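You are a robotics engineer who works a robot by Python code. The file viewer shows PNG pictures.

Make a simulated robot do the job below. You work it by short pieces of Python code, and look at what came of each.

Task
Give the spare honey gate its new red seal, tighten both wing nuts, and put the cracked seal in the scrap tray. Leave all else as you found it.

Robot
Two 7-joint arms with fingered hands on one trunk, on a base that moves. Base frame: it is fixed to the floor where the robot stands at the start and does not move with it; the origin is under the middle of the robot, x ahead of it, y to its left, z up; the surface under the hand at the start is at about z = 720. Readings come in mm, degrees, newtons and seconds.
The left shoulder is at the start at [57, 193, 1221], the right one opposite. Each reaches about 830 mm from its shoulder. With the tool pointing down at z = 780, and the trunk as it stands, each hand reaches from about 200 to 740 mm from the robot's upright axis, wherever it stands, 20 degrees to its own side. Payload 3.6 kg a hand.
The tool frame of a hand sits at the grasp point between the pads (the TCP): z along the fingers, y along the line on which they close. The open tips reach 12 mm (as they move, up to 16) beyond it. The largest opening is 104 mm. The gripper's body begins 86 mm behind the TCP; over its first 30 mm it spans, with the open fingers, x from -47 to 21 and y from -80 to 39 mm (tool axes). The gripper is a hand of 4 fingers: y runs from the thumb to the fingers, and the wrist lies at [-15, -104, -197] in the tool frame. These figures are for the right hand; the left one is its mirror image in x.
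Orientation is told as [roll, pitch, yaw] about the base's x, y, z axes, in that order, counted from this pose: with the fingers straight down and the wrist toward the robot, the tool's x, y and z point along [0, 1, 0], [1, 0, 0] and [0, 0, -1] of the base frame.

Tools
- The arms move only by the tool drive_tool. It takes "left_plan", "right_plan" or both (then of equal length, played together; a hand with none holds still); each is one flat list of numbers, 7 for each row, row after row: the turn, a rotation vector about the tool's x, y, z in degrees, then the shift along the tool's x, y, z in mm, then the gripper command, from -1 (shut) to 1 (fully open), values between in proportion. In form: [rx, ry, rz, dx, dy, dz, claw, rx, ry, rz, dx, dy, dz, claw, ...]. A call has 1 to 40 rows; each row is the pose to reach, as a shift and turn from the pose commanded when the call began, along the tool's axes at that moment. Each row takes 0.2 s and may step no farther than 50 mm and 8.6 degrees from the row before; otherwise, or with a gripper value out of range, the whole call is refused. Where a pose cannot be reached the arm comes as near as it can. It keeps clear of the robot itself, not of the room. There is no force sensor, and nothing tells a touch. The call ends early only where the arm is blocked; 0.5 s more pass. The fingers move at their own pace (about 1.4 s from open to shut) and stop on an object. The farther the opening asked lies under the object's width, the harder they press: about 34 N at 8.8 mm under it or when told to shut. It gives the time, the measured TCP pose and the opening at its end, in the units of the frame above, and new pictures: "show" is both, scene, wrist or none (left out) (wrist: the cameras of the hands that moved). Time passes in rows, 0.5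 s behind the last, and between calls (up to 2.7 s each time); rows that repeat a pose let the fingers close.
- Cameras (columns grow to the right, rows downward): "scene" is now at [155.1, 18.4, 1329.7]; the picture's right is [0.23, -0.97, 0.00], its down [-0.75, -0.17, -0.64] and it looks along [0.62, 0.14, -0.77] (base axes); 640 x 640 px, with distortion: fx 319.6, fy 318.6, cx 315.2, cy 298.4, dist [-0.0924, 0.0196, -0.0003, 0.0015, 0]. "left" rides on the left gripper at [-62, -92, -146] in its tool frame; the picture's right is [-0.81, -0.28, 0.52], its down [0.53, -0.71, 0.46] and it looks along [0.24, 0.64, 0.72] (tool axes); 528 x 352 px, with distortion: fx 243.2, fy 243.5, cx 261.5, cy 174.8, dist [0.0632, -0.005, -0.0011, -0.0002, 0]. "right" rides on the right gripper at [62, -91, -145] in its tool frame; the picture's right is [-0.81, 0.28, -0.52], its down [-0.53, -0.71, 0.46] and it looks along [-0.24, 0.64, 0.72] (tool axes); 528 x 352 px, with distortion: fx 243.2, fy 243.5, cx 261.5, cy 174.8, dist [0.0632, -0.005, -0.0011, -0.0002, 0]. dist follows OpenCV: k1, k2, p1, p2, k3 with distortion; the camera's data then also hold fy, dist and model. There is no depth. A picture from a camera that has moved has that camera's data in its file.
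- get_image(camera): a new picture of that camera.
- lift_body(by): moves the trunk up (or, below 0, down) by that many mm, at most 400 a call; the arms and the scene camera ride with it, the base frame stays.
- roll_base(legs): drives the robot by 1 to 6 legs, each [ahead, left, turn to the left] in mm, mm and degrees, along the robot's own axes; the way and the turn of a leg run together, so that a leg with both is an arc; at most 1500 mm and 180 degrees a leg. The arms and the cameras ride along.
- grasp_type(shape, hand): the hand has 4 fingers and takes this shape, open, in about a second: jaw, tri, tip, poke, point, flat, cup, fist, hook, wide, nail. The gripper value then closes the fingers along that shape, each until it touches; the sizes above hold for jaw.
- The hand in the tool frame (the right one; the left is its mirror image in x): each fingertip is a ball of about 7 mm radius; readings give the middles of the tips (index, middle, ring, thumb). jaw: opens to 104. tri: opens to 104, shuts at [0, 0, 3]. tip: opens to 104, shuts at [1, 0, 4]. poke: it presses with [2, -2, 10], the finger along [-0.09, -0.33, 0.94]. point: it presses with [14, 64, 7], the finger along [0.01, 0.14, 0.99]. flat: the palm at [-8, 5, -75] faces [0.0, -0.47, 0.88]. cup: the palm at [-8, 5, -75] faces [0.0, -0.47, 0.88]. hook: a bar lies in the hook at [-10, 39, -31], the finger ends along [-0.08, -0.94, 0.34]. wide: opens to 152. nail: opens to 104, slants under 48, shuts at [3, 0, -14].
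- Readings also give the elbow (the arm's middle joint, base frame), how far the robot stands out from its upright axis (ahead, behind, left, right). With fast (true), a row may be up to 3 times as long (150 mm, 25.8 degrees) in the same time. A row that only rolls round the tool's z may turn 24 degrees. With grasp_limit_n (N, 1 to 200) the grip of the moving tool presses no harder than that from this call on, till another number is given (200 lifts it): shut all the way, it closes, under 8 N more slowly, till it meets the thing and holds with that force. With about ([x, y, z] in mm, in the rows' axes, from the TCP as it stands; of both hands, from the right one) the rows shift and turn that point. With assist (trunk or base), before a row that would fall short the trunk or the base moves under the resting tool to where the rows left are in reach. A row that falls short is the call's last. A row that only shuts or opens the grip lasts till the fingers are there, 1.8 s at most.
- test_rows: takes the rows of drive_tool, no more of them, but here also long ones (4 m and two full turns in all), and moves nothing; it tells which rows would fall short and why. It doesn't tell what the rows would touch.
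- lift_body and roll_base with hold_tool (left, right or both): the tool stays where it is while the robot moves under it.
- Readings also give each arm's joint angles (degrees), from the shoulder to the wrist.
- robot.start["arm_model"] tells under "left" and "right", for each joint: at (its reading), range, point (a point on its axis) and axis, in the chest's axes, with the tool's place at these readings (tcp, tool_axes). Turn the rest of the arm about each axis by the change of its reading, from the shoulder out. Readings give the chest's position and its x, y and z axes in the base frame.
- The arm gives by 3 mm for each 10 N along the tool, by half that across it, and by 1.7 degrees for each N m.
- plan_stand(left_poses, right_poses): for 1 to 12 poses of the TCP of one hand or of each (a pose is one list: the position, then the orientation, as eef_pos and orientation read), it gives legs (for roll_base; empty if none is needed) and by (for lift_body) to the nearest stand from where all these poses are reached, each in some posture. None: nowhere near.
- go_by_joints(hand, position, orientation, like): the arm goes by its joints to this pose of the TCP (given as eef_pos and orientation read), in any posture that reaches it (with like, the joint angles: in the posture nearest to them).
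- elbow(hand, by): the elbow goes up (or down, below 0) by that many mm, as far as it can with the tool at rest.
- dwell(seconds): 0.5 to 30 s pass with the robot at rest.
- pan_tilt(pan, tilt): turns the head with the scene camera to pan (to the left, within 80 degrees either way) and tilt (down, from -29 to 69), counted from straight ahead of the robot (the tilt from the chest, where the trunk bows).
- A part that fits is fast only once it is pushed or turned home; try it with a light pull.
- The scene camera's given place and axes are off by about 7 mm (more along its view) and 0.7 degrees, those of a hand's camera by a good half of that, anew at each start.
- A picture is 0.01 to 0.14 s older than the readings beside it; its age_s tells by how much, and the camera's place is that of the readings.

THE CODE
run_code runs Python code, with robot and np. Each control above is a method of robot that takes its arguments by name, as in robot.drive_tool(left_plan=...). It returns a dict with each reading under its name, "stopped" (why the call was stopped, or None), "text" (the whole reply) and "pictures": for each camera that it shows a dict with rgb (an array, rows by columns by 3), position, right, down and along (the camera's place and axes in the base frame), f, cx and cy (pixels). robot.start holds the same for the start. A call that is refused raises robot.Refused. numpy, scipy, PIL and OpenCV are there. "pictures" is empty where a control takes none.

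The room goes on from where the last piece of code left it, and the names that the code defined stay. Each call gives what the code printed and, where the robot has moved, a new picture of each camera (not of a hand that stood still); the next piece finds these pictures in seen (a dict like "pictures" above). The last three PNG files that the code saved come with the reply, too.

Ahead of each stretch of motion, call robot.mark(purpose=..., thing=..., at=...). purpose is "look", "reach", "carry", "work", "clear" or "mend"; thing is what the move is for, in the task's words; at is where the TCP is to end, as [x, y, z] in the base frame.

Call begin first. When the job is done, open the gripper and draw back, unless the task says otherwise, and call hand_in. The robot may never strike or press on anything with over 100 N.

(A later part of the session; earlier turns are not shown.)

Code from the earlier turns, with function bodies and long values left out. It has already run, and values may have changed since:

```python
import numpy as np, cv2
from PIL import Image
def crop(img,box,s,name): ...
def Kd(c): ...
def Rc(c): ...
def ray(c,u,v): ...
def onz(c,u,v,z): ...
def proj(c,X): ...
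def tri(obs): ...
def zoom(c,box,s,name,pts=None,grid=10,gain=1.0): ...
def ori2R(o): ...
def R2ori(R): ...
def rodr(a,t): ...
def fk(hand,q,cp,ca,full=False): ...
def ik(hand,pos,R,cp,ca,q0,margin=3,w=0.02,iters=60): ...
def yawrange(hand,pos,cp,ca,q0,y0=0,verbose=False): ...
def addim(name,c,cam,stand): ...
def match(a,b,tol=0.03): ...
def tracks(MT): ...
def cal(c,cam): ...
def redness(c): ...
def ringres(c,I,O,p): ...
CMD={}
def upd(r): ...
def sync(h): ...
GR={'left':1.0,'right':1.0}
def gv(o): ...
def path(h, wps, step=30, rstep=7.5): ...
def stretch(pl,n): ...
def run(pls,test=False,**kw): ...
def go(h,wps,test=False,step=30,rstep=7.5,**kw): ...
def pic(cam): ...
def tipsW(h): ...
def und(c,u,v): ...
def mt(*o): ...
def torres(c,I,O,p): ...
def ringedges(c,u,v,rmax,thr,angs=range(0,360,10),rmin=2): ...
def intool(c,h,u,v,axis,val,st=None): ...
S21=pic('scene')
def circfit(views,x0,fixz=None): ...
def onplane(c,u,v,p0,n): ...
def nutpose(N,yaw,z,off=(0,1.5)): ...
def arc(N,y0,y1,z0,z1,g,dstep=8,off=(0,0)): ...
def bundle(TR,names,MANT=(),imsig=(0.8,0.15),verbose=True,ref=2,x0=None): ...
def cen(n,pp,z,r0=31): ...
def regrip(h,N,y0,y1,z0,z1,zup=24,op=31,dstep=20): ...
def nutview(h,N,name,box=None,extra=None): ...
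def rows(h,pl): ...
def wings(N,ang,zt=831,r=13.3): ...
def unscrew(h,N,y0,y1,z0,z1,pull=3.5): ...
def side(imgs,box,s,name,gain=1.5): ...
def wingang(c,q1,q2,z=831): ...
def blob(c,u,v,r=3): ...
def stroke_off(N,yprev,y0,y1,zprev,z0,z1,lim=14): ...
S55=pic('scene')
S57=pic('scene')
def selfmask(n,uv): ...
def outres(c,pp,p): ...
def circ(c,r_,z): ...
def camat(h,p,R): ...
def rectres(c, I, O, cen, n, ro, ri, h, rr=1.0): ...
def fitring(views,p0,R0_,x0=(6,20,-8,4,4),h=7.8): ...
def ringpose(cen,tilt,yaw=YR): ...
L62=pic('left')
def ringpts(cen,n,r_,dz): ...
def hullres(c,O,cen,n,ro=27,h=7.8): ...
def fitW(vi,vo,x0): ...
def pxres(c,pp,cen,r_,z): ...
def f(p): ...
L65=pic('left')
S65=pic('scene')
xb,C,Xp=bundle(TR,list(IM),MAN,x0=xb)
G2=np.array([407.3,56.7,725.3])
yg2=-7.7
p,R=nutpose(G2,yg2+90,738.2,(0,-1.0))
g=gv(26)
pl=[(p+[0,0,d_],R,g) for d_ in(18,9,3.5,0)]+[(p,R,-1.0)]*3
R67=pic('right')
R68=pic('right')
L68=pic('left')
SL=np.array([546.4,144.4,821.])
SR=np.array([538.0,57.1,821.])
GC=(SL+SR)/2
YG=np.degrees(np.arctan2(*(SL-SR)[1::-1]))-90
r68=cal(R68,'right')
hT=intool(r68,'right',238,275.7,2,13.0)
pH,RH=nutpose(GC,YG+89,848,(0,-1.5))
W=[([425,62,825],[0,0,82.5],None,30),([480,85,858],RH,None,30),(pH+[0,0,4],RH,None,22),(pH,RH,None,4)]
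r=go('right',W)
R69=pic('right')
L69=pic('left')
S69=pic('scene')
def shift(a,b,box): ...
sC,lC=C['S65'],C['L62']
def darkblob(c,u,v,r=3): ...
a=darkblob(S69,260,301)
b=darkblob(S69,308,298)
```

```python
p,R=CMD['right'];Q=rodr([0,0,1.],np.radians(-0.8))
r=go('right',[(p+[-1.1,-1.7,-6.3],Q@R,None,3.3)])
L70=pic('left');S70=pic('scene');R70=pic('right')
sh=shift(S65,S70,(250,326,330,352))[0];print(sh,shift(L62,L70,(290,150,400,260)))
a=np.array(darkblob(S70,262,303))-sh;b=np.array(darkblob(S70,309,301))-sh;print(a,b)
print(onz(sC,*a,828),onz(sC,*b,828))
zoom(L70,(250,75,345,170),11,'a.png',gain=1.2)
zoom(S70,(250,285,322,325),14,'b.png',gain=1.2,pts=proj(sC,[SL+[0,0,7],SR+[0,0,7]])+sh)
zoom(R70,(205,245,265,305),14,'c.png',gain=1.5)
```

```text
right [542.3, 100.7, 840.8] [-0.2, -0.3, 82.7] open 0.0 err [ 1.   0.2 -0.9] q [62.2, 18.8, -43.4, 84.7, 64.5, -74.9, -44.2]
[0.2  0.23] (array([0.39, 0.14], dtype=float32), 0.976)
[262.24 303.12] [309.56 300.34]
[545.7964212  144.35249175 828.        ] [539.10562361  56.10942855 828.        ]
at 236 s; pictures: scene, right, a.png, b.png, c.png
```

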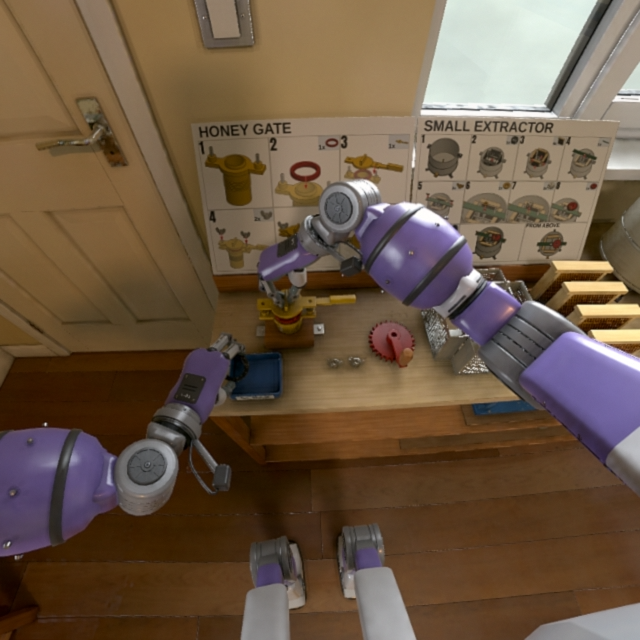

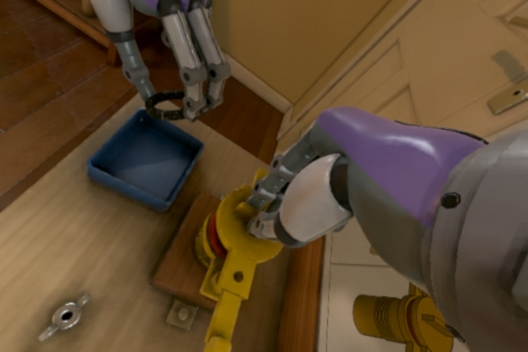

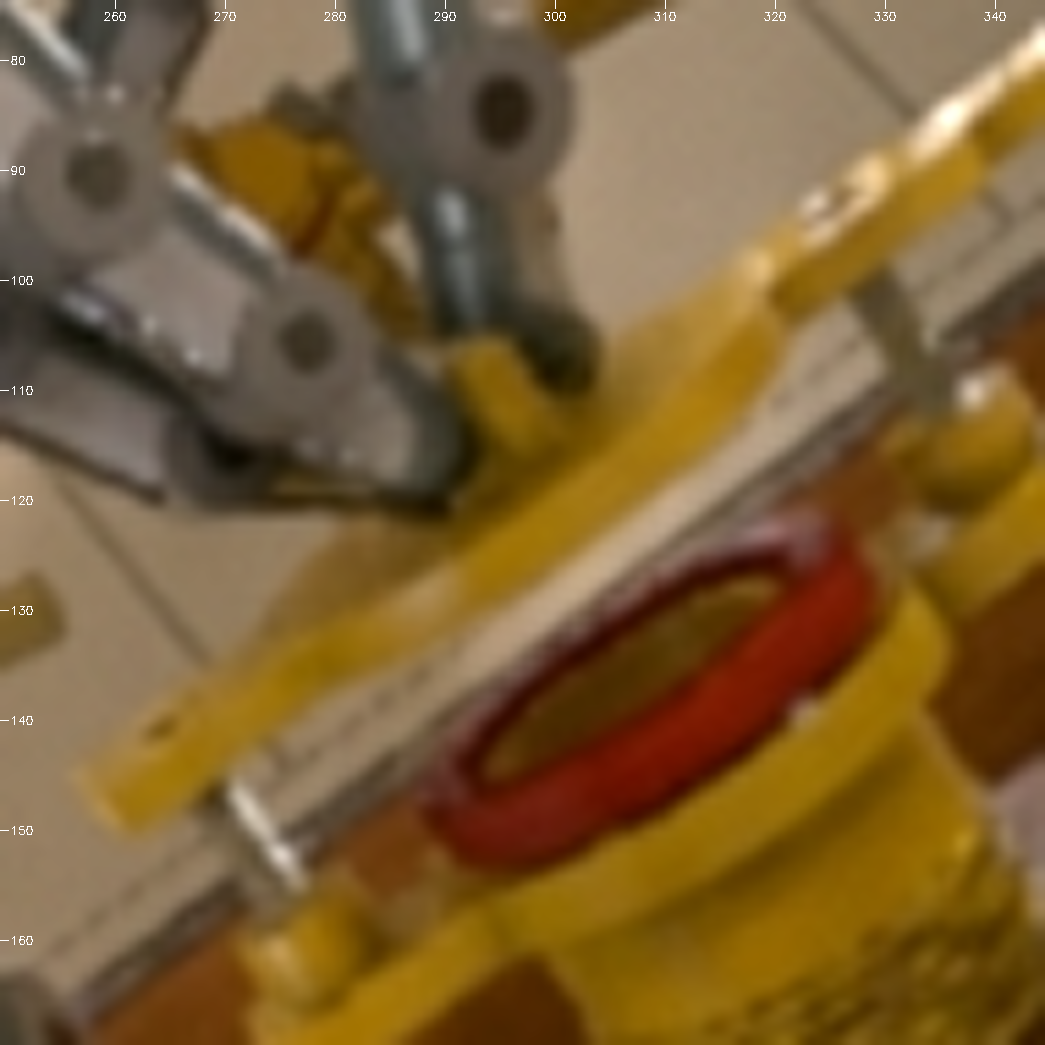

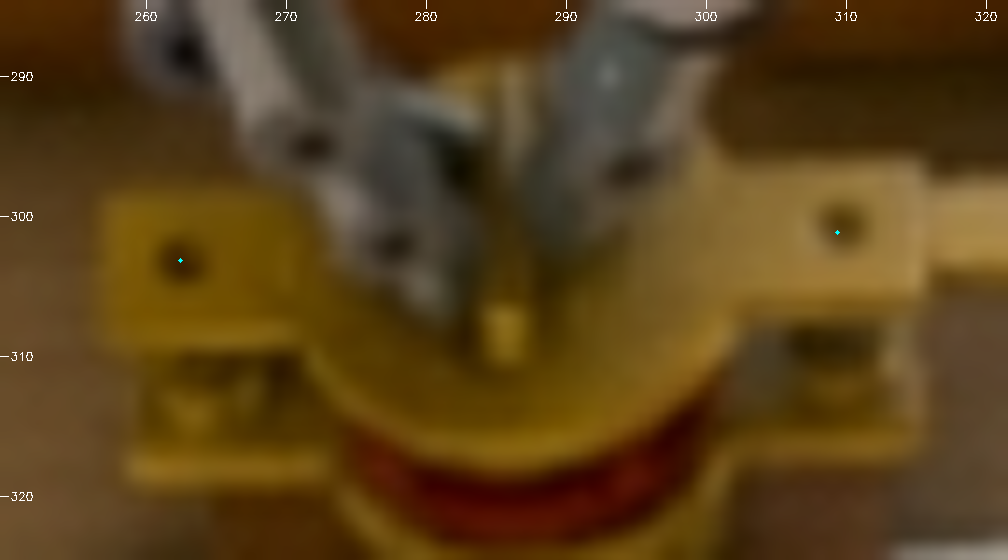

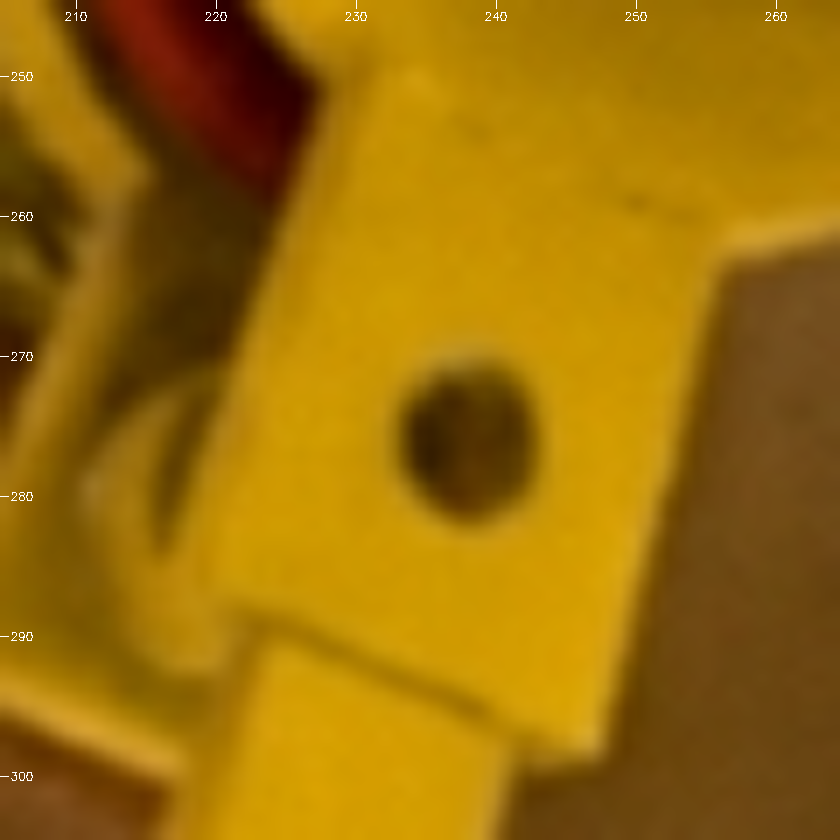

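```python
cs=pic('scene');cl=pic('left');cr=pic('right')
print(proj(sC,[SL,SR,GC]))
u,v=proj(sC,GC)[0].astype(int)
zoom(cs,(u-70,v-55,u+70,v+55),7,'a.png',gain=1.3)
zoom(cl,(240,50,390,185),6,'b.png',gain=1.4)
Image.fromarray(cr['rgb']).resize((1056,704)).save('c.png')
```

```text
[[262.7242895  304.9768426 ]
 [309.19495558 303.01360508]
 [285.9464951  303.99831801]]
at 236 s; pictures: a.png, b.png, c.png
```

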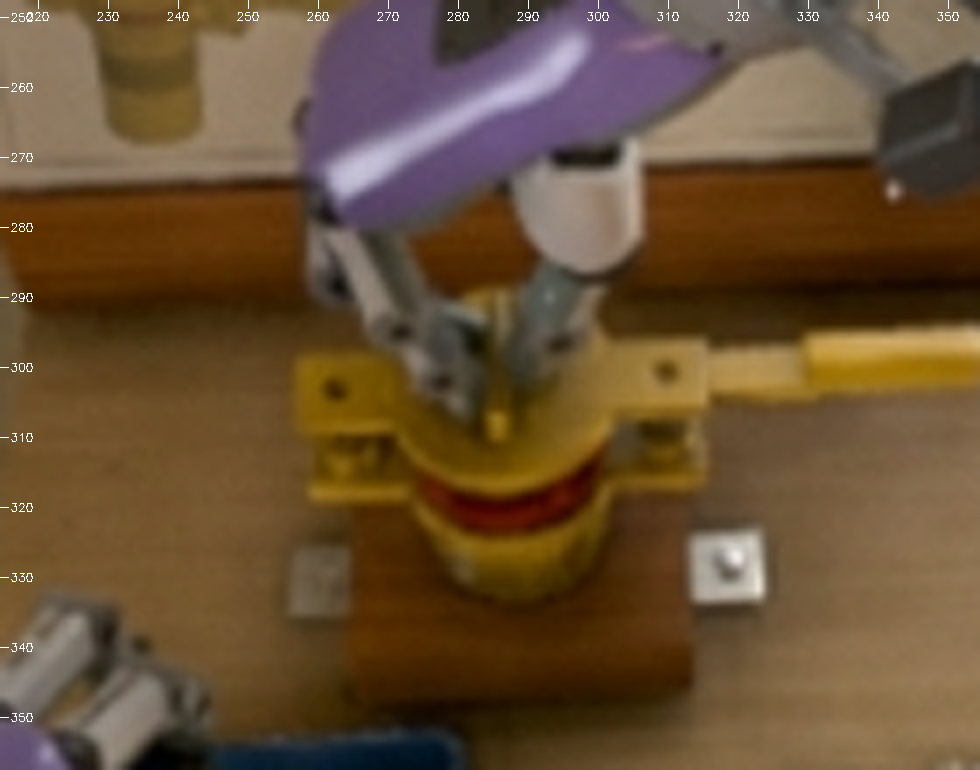

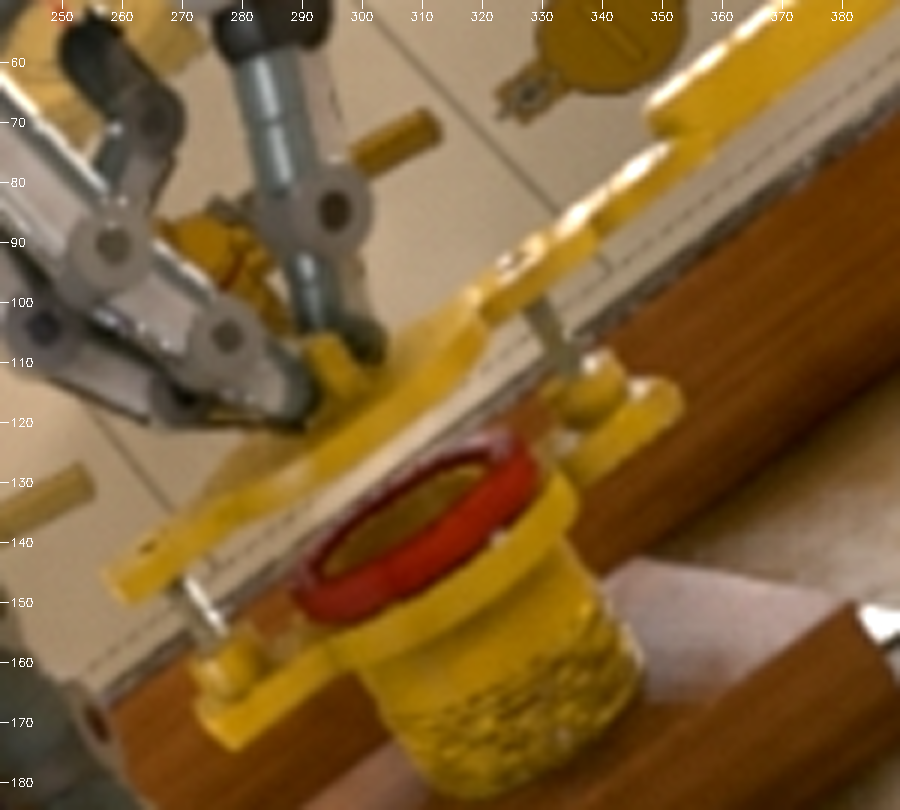

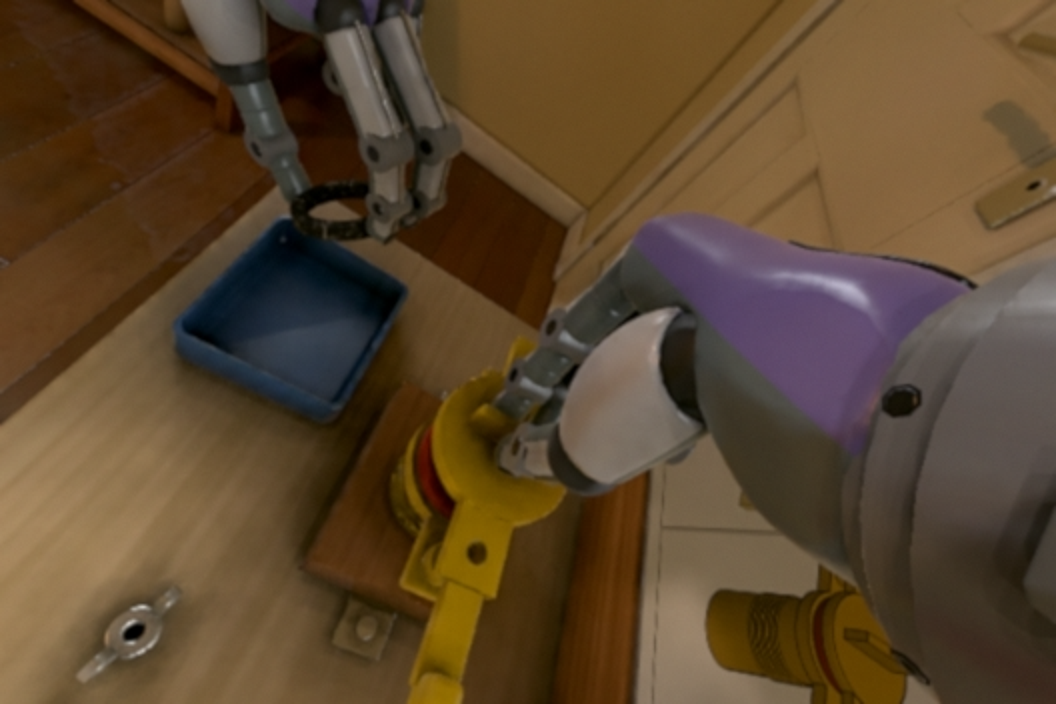

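```python
robot.mark(purpose='carry',thing='gate of the spare honey gate',at=[541.1,100.9,822])
r=go('right',[([541.1,100.9,841.0],[0,0,82.0],None),([541.1,100.9,831],[0,0,82.0],None,2.5)])
cs=pic('scene');cl=pic('left');cr=pic('right')
zoom(cs,(u-70,v-55,u+70,v+55),7,'a.png',gain=1.3)
zoom(cl,(240,50,390,185),6,'b.png',gain=1.4)
zoom(cr,(170,150,320,330),5,'c.png',gain=1.4)
```

```text
right [542.3, 102.5, 831.7] [-0.2, 0.1, 81.9] open 0.0 err [1.2 1.6 0.7] q [61.4, 18.5, -43.8, 84.0, 63.3, -73.6, -44.0]
at 237 s; pictures: scene, right, a.png, b.png, c.png
```

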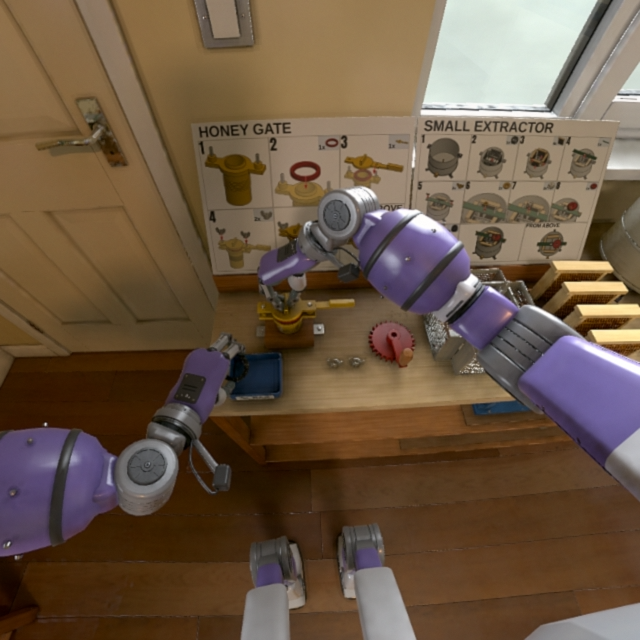

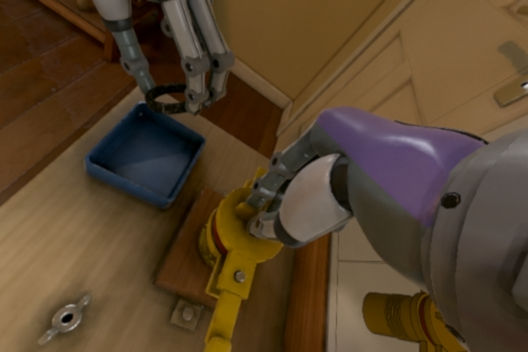

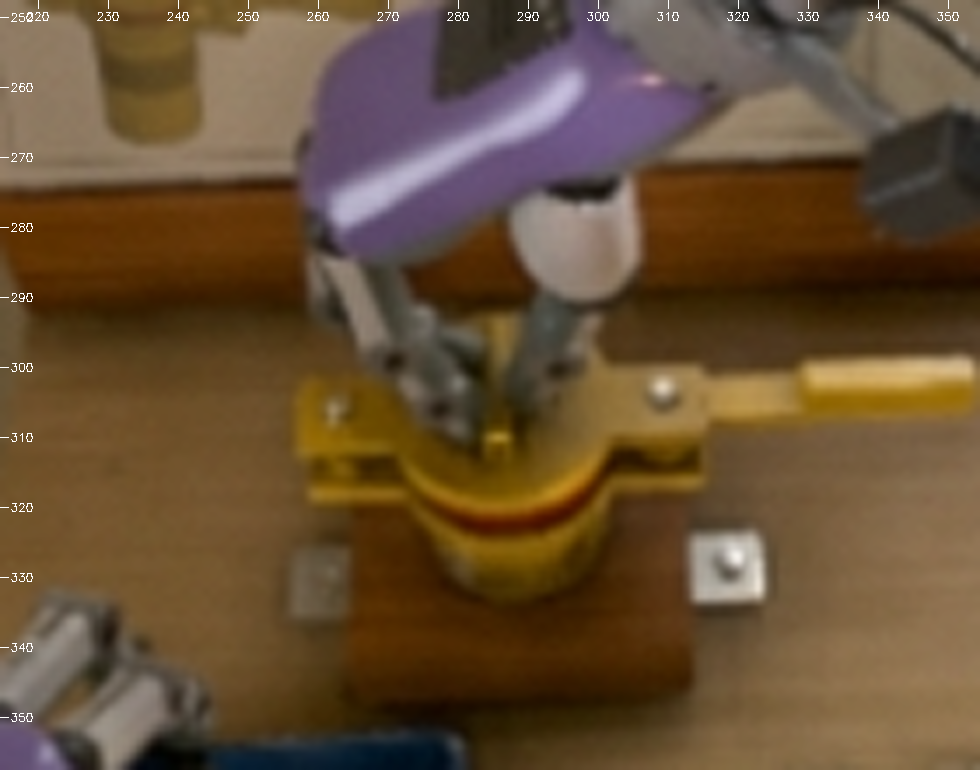

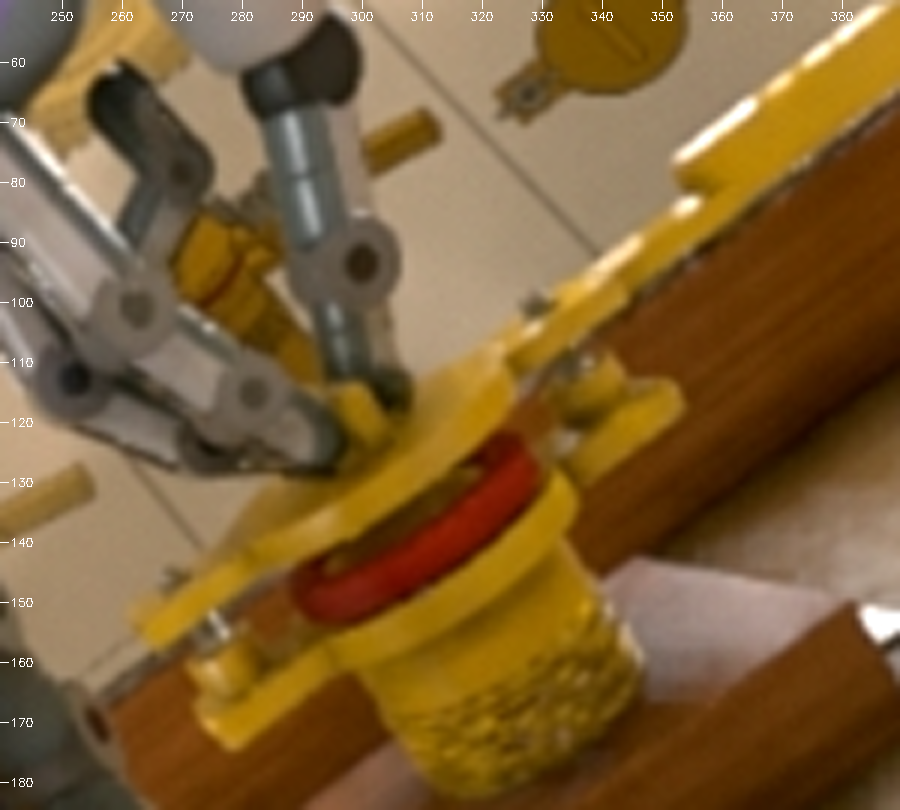

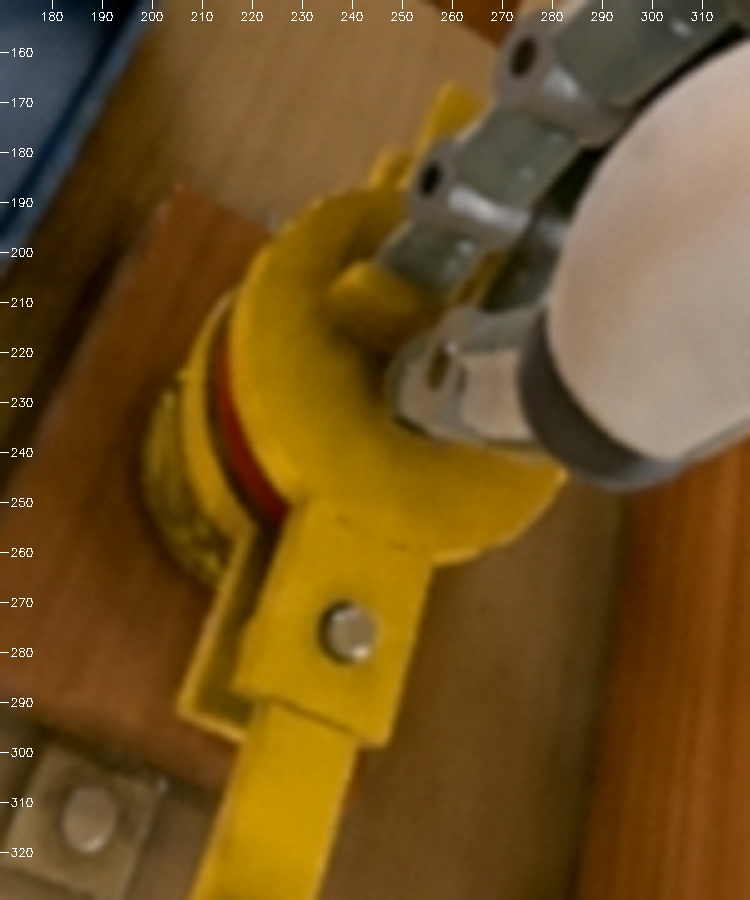

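```python
r=go('right',[([541.1,100.9,821.3],[0,0,82.0],None,2.5)])
cs=pic('scene');cl=pic('left');cr=pic('right')
zoom(cs,(u-70,v-55,u+70,v+55),7,'a.png',gain=1.3)
zoom(cl,(240,50,390,185),6,'b.png',gain=1.4)
zoom(cr,(170,150,320,330),5,'c.png',gain=1.4)
R69=cal(cr,'right')
```

```text
right [543.2, 102.1, 822.6] [-0.2, 0.1, 81.9] open 0.0 err [2.1 1.2 1.3] q [61.0, 18.3, -44.0, 82.7, 63.3, -72.7, -45.2]
at 238 s; pictures: scene, right, a.png, b.png, c.png
```

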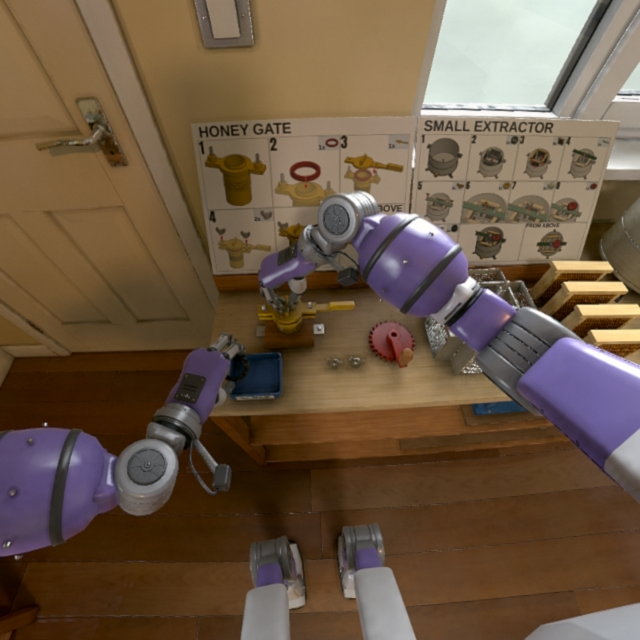

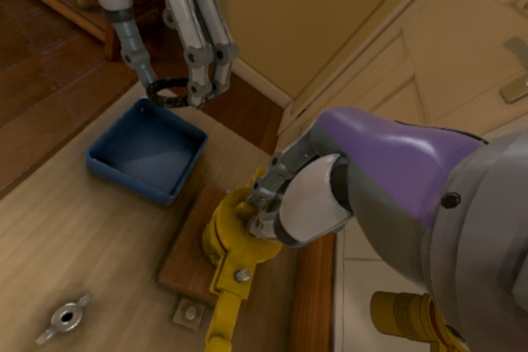

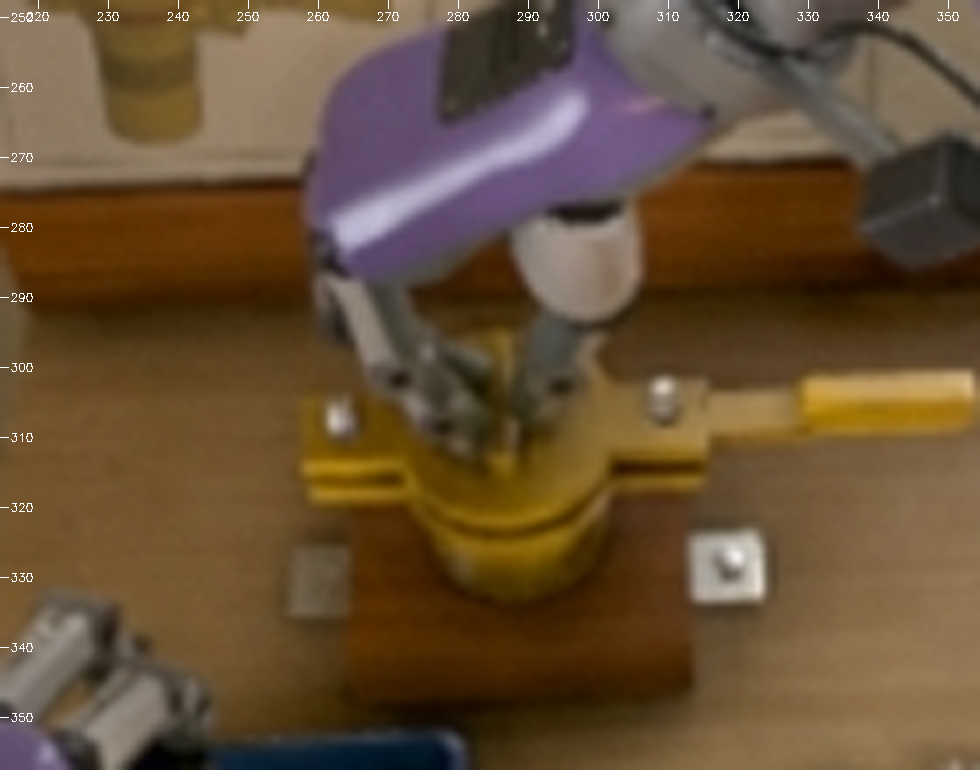

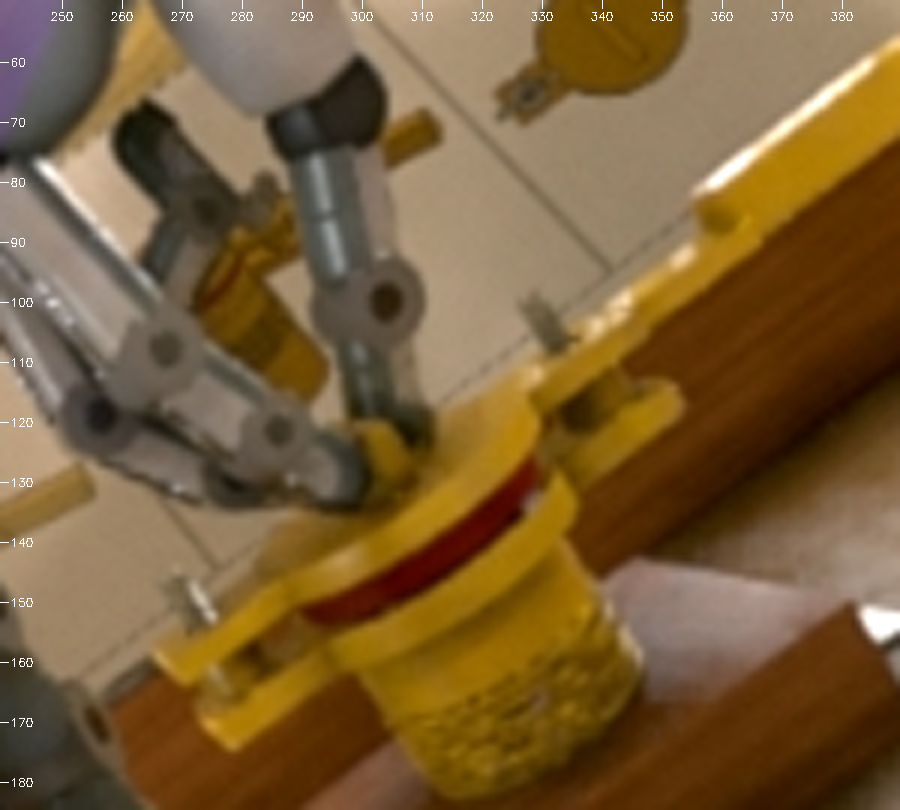

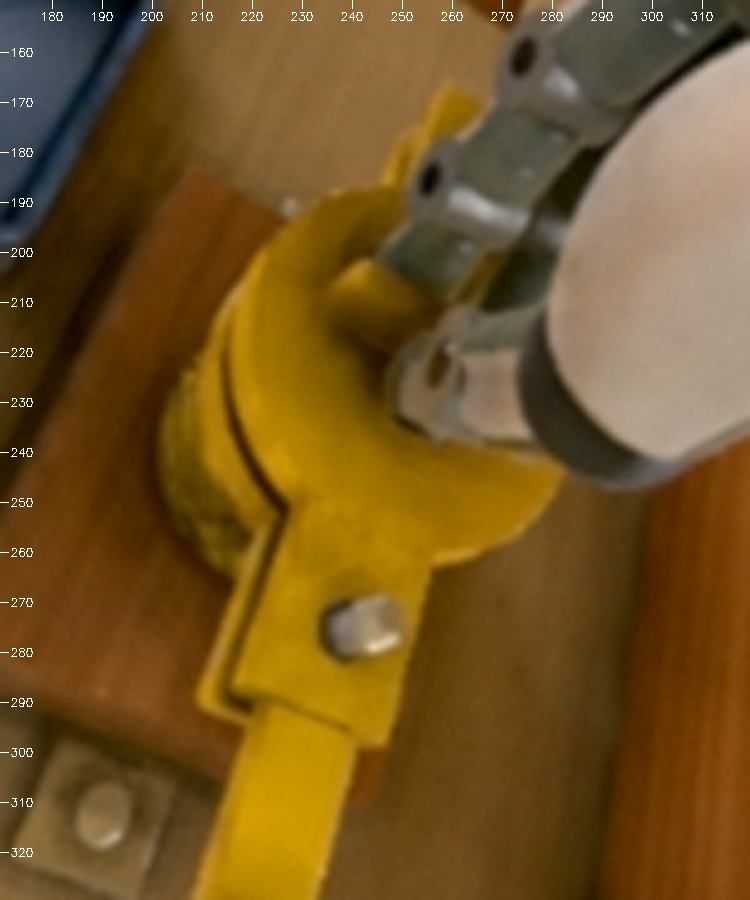

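```python
zoom(cr,(25,280,105,352),11,'a.png',gain=1.5,pts=proj(R69,[[451.5,20.8,731.5]]))
zoom(cs,(320,345,375,380),16,'b.png',gain=1.4,pts=proj(sC,[[451.5,20.8,731.5],[447.1,-21.9,731.5]]))
print(lC['position'])
print(np.abs(np.array(cs['position'])-np.array(sC['position'])), cs['position'])
# plate height from left cam: front-left top corner of left tab
print(proj(lC,[[SL[0],SL[1],808.8],[SR[0],SR[1],808.8],SL,SR]))
zoom(cl,(255,85,365,180),9,'c.png',gain=1.4,pts=proj(lC,[[SL[0],SL[1],808.8],[SR[0],SR[1],808.8],SL,SR]))
```

```text
[268.19744233 196.26484752 874.25752665]
[3.4665407  0.27807571 7.21720258] [ 198.9   92.1 1322.8]
[[273.36183536 153.45119057]
 [333.03158681 108.04003802]
 [267.4399747  145.20719109]
 [327.75719127  99.1566176 ]]
at 238 s; pictures: a.png, b.png, c.png
```

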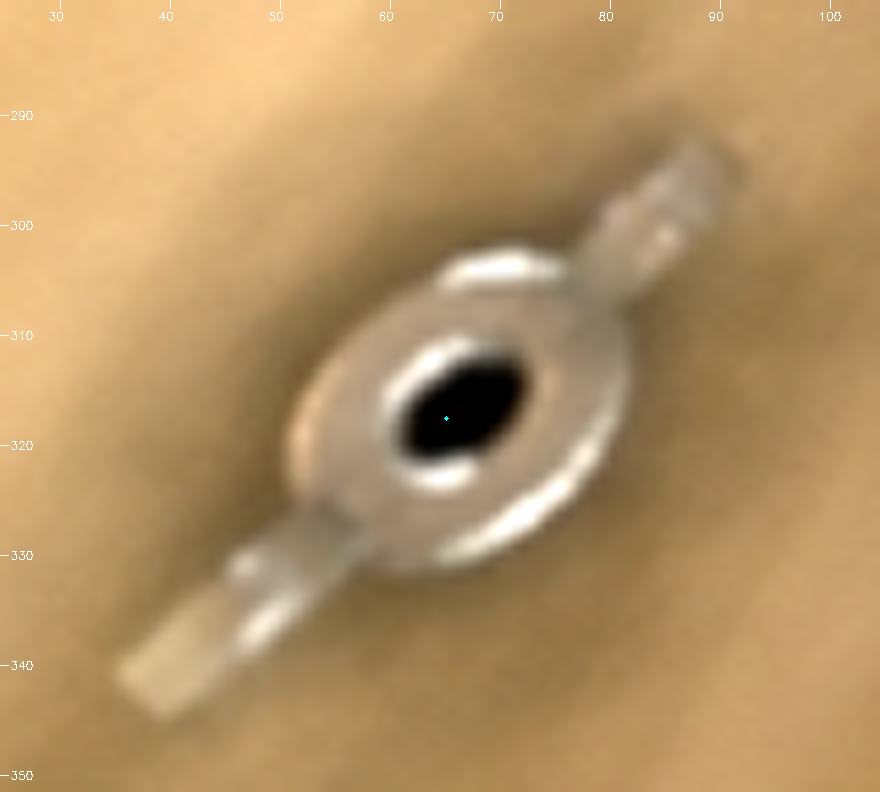

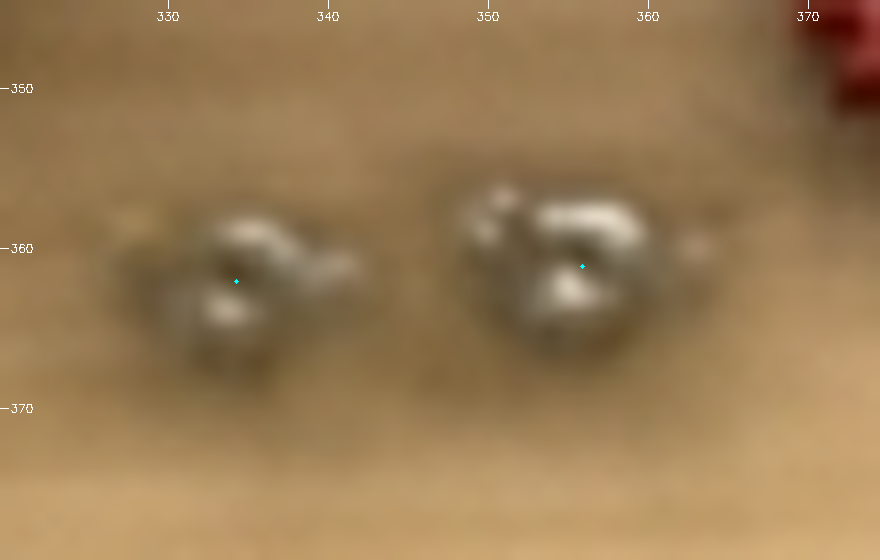

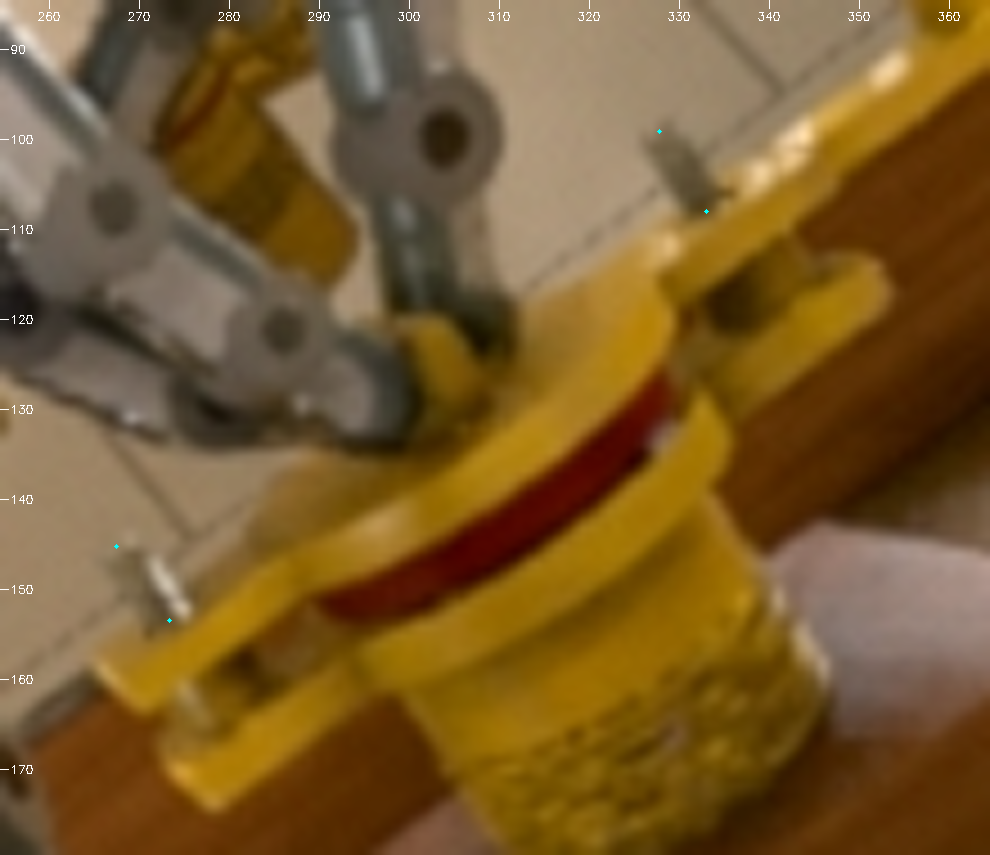

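```python
print(onz(R69,66.7,316.8,731.5), wingang(R69,(89.5,294.5),(37.3,342.8),741))
print(wingang(sC,(327.8,358.3),(340.8,361),741), wingang(sC,(350.5,357),(362.8,360),741))
for yaw in(-22,):
    R=ori2R([0,0,yaw]);p=np.array([451,21,732.5])
    print('cam',p+R@[62,-91,-145],'wrist',p+R@[-15,-104,-197])
Rl=CMD['left'][1];pl_=CMD['left'][0]
print('left wrist',pl_+Rl@[15,-104,-197],'left body',[ (pl_+Rl@np.array(x)).round() for x in([-21,-80,-86],[-21,39,-86],[47,-80,-86],[-21,-80,-116],[-21,39,-116])])
```

```text
[452.13313336  21.32370195 731.5       ] (np.float64(-22.791415895928665), array([452. ,  20.9, 741. ]), np.float64(31.5))
(np.float64(-21.34627396681256), array([452.4,  21. , 741. ]), np.float64(25.8)) (np.float64(-23.817456702253182), array([448.3, -22.7, 741. ]), np.float64(24.5))
cam [389.85187803 112.57459898 877.5       ] wrist [348.95378022  46.0513279  929.5       ]
left wrist [259.34540098 285.62365261 908.57564224] left body [array([323., 224., 829.]), array([417., 190., 893.]), array([346., 288., 829.]), array([307., 230., 854.]), array([401., 196., 919.])]
at 238 s; pictures: none, as the robot has not moved
```

```python
N1=np.array([452.0,21.0,731.5])
robot.mark(purpose='clear',thing='gate of the spare honey gate',at=[541,101,855])
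g=gv(29)
p,R=CMD['right']
pl=[(p,R,g)]
CM=CMD['right'];G0=GR['right'];GR['right']=g
pl+=path('right',[([541.1,100.9,836],[0,0,82],g,15),([536,96,858],[0,0,76],g,25)])
GR['right']=G0
CMD['right']=(pl[-1][0],pl[-1][1]);GR['right']=g
pl2=path('right',[([480,45,852],[0,0,20],g,30,12),([455,24,805],[0,0,-18],g,30,12),([N1[0],N1[1],762],[0,0,-22.5],g,22,12)])
CMD['right']=CM;GR['right']=G0
t=run({'right':pl+pl2},test=True)
```

```text
every row is in reach
right fingertips at the last pose, as now bent (base frame): [[461.0, 29.0, 757.0], [455.0, 12.0, 757.0], [439.0, 0.0, 827.0], [443.0, 26.0, 758.0]]
at 238 s; pictures: scene
```

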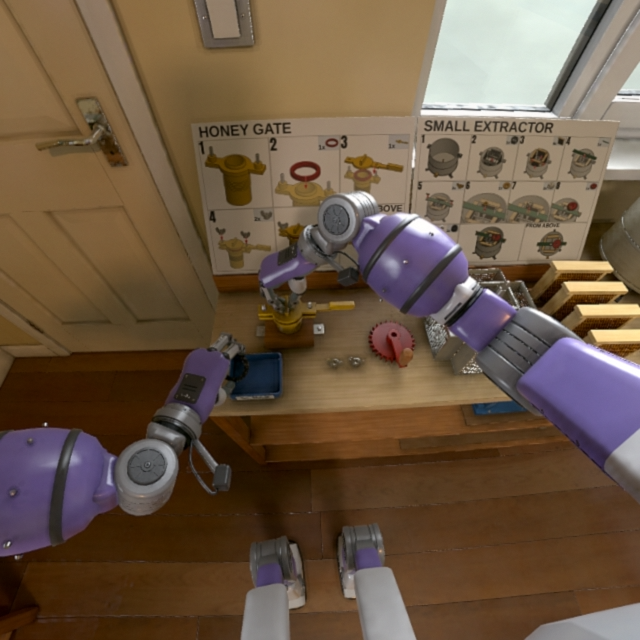

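```python
robot.mark(purpose='reach',thing='left wing nut (after letting go of the gate)',at=[452,21,762])
r=run({'right':pl+pl2})
c,cc=nutview('right',N1,'a.png',box=(180,190,310,310),extra=wings(N1,-22.5,741,15.5))
cl=pic('left');zoom(cl,(255,85,365,180),9,'c.png',gain=1.4,pts=proj(lC,[[SL[0],SL[1],808.8],[SR[0],SR[1],808.8],SL,SR]))
cs=pic('scene');zoom(cs,(u-70,v-55,u+70,v+55),7,'b.png',gain=1.3)
```

```text
Traceback (most recent call last):
  File "code110", line 2, in <module>
    r=run({'right':pl+pl2})
  File "code16", line 33, in run
    r=robot.drive_tool(**a,**kw);upd(r)
Refused: row 4 steps farther than a row can; nothing moved
at 238 s; pictures: scene
```

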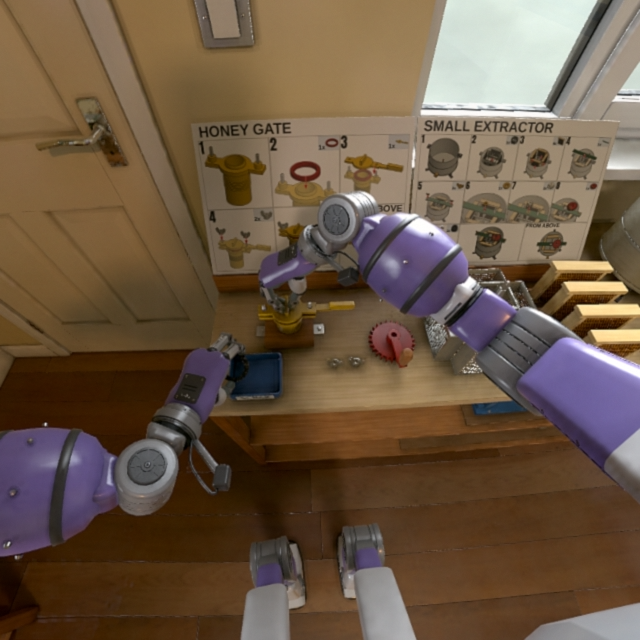

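```python
def chain(h,pl,wps,step=30,rstep=8.3):
    CM=CMD[h];G0=GR[h]
    if pl: CMD[h]=(pl[-1][0],pl[-1][1]);GR[h]=pl[-1][2]
    o=path(h,wps,step,rstep);CMD[h]=CM;GR[h]=G0
    return pl+o
plA=chain('right',pl,[([480,45,852],[0,0,26.5],g),([455,24,805],[0,0,-6.5],g),([N1[0],N1[1],762],[0,0,-22.5],g,22)])
r=run({'right':plA})
c,cc=nutview('right',N1,'a.png',box=(180,190,310,310),extra=wings(N1,-22.5,741,15.5))
cl=pic('left');zoom(cl,(255,85,365,180),9,'c.png',gain=1.4,pts=proj(lC,[[SL[0],SL[1],808.8],[SR[0],SR[1],808.8],SL,SR]))
cs=pic('scene');zoom(cs,(u-70,v-55,u+70,v+55),7,'b.png',gain=1.3)
```

```text
right [454.3, 22.6, 760.4] [0.2, 0.2, -22.3] open 28.8 err [ 2.3  1.6 -1.6] q [24.3, 11.9, -38.0, 111.6, -22.0, -86.9, 60.0]
at 243 s; pictures: scene, right, a.png, c.png, b.png
```

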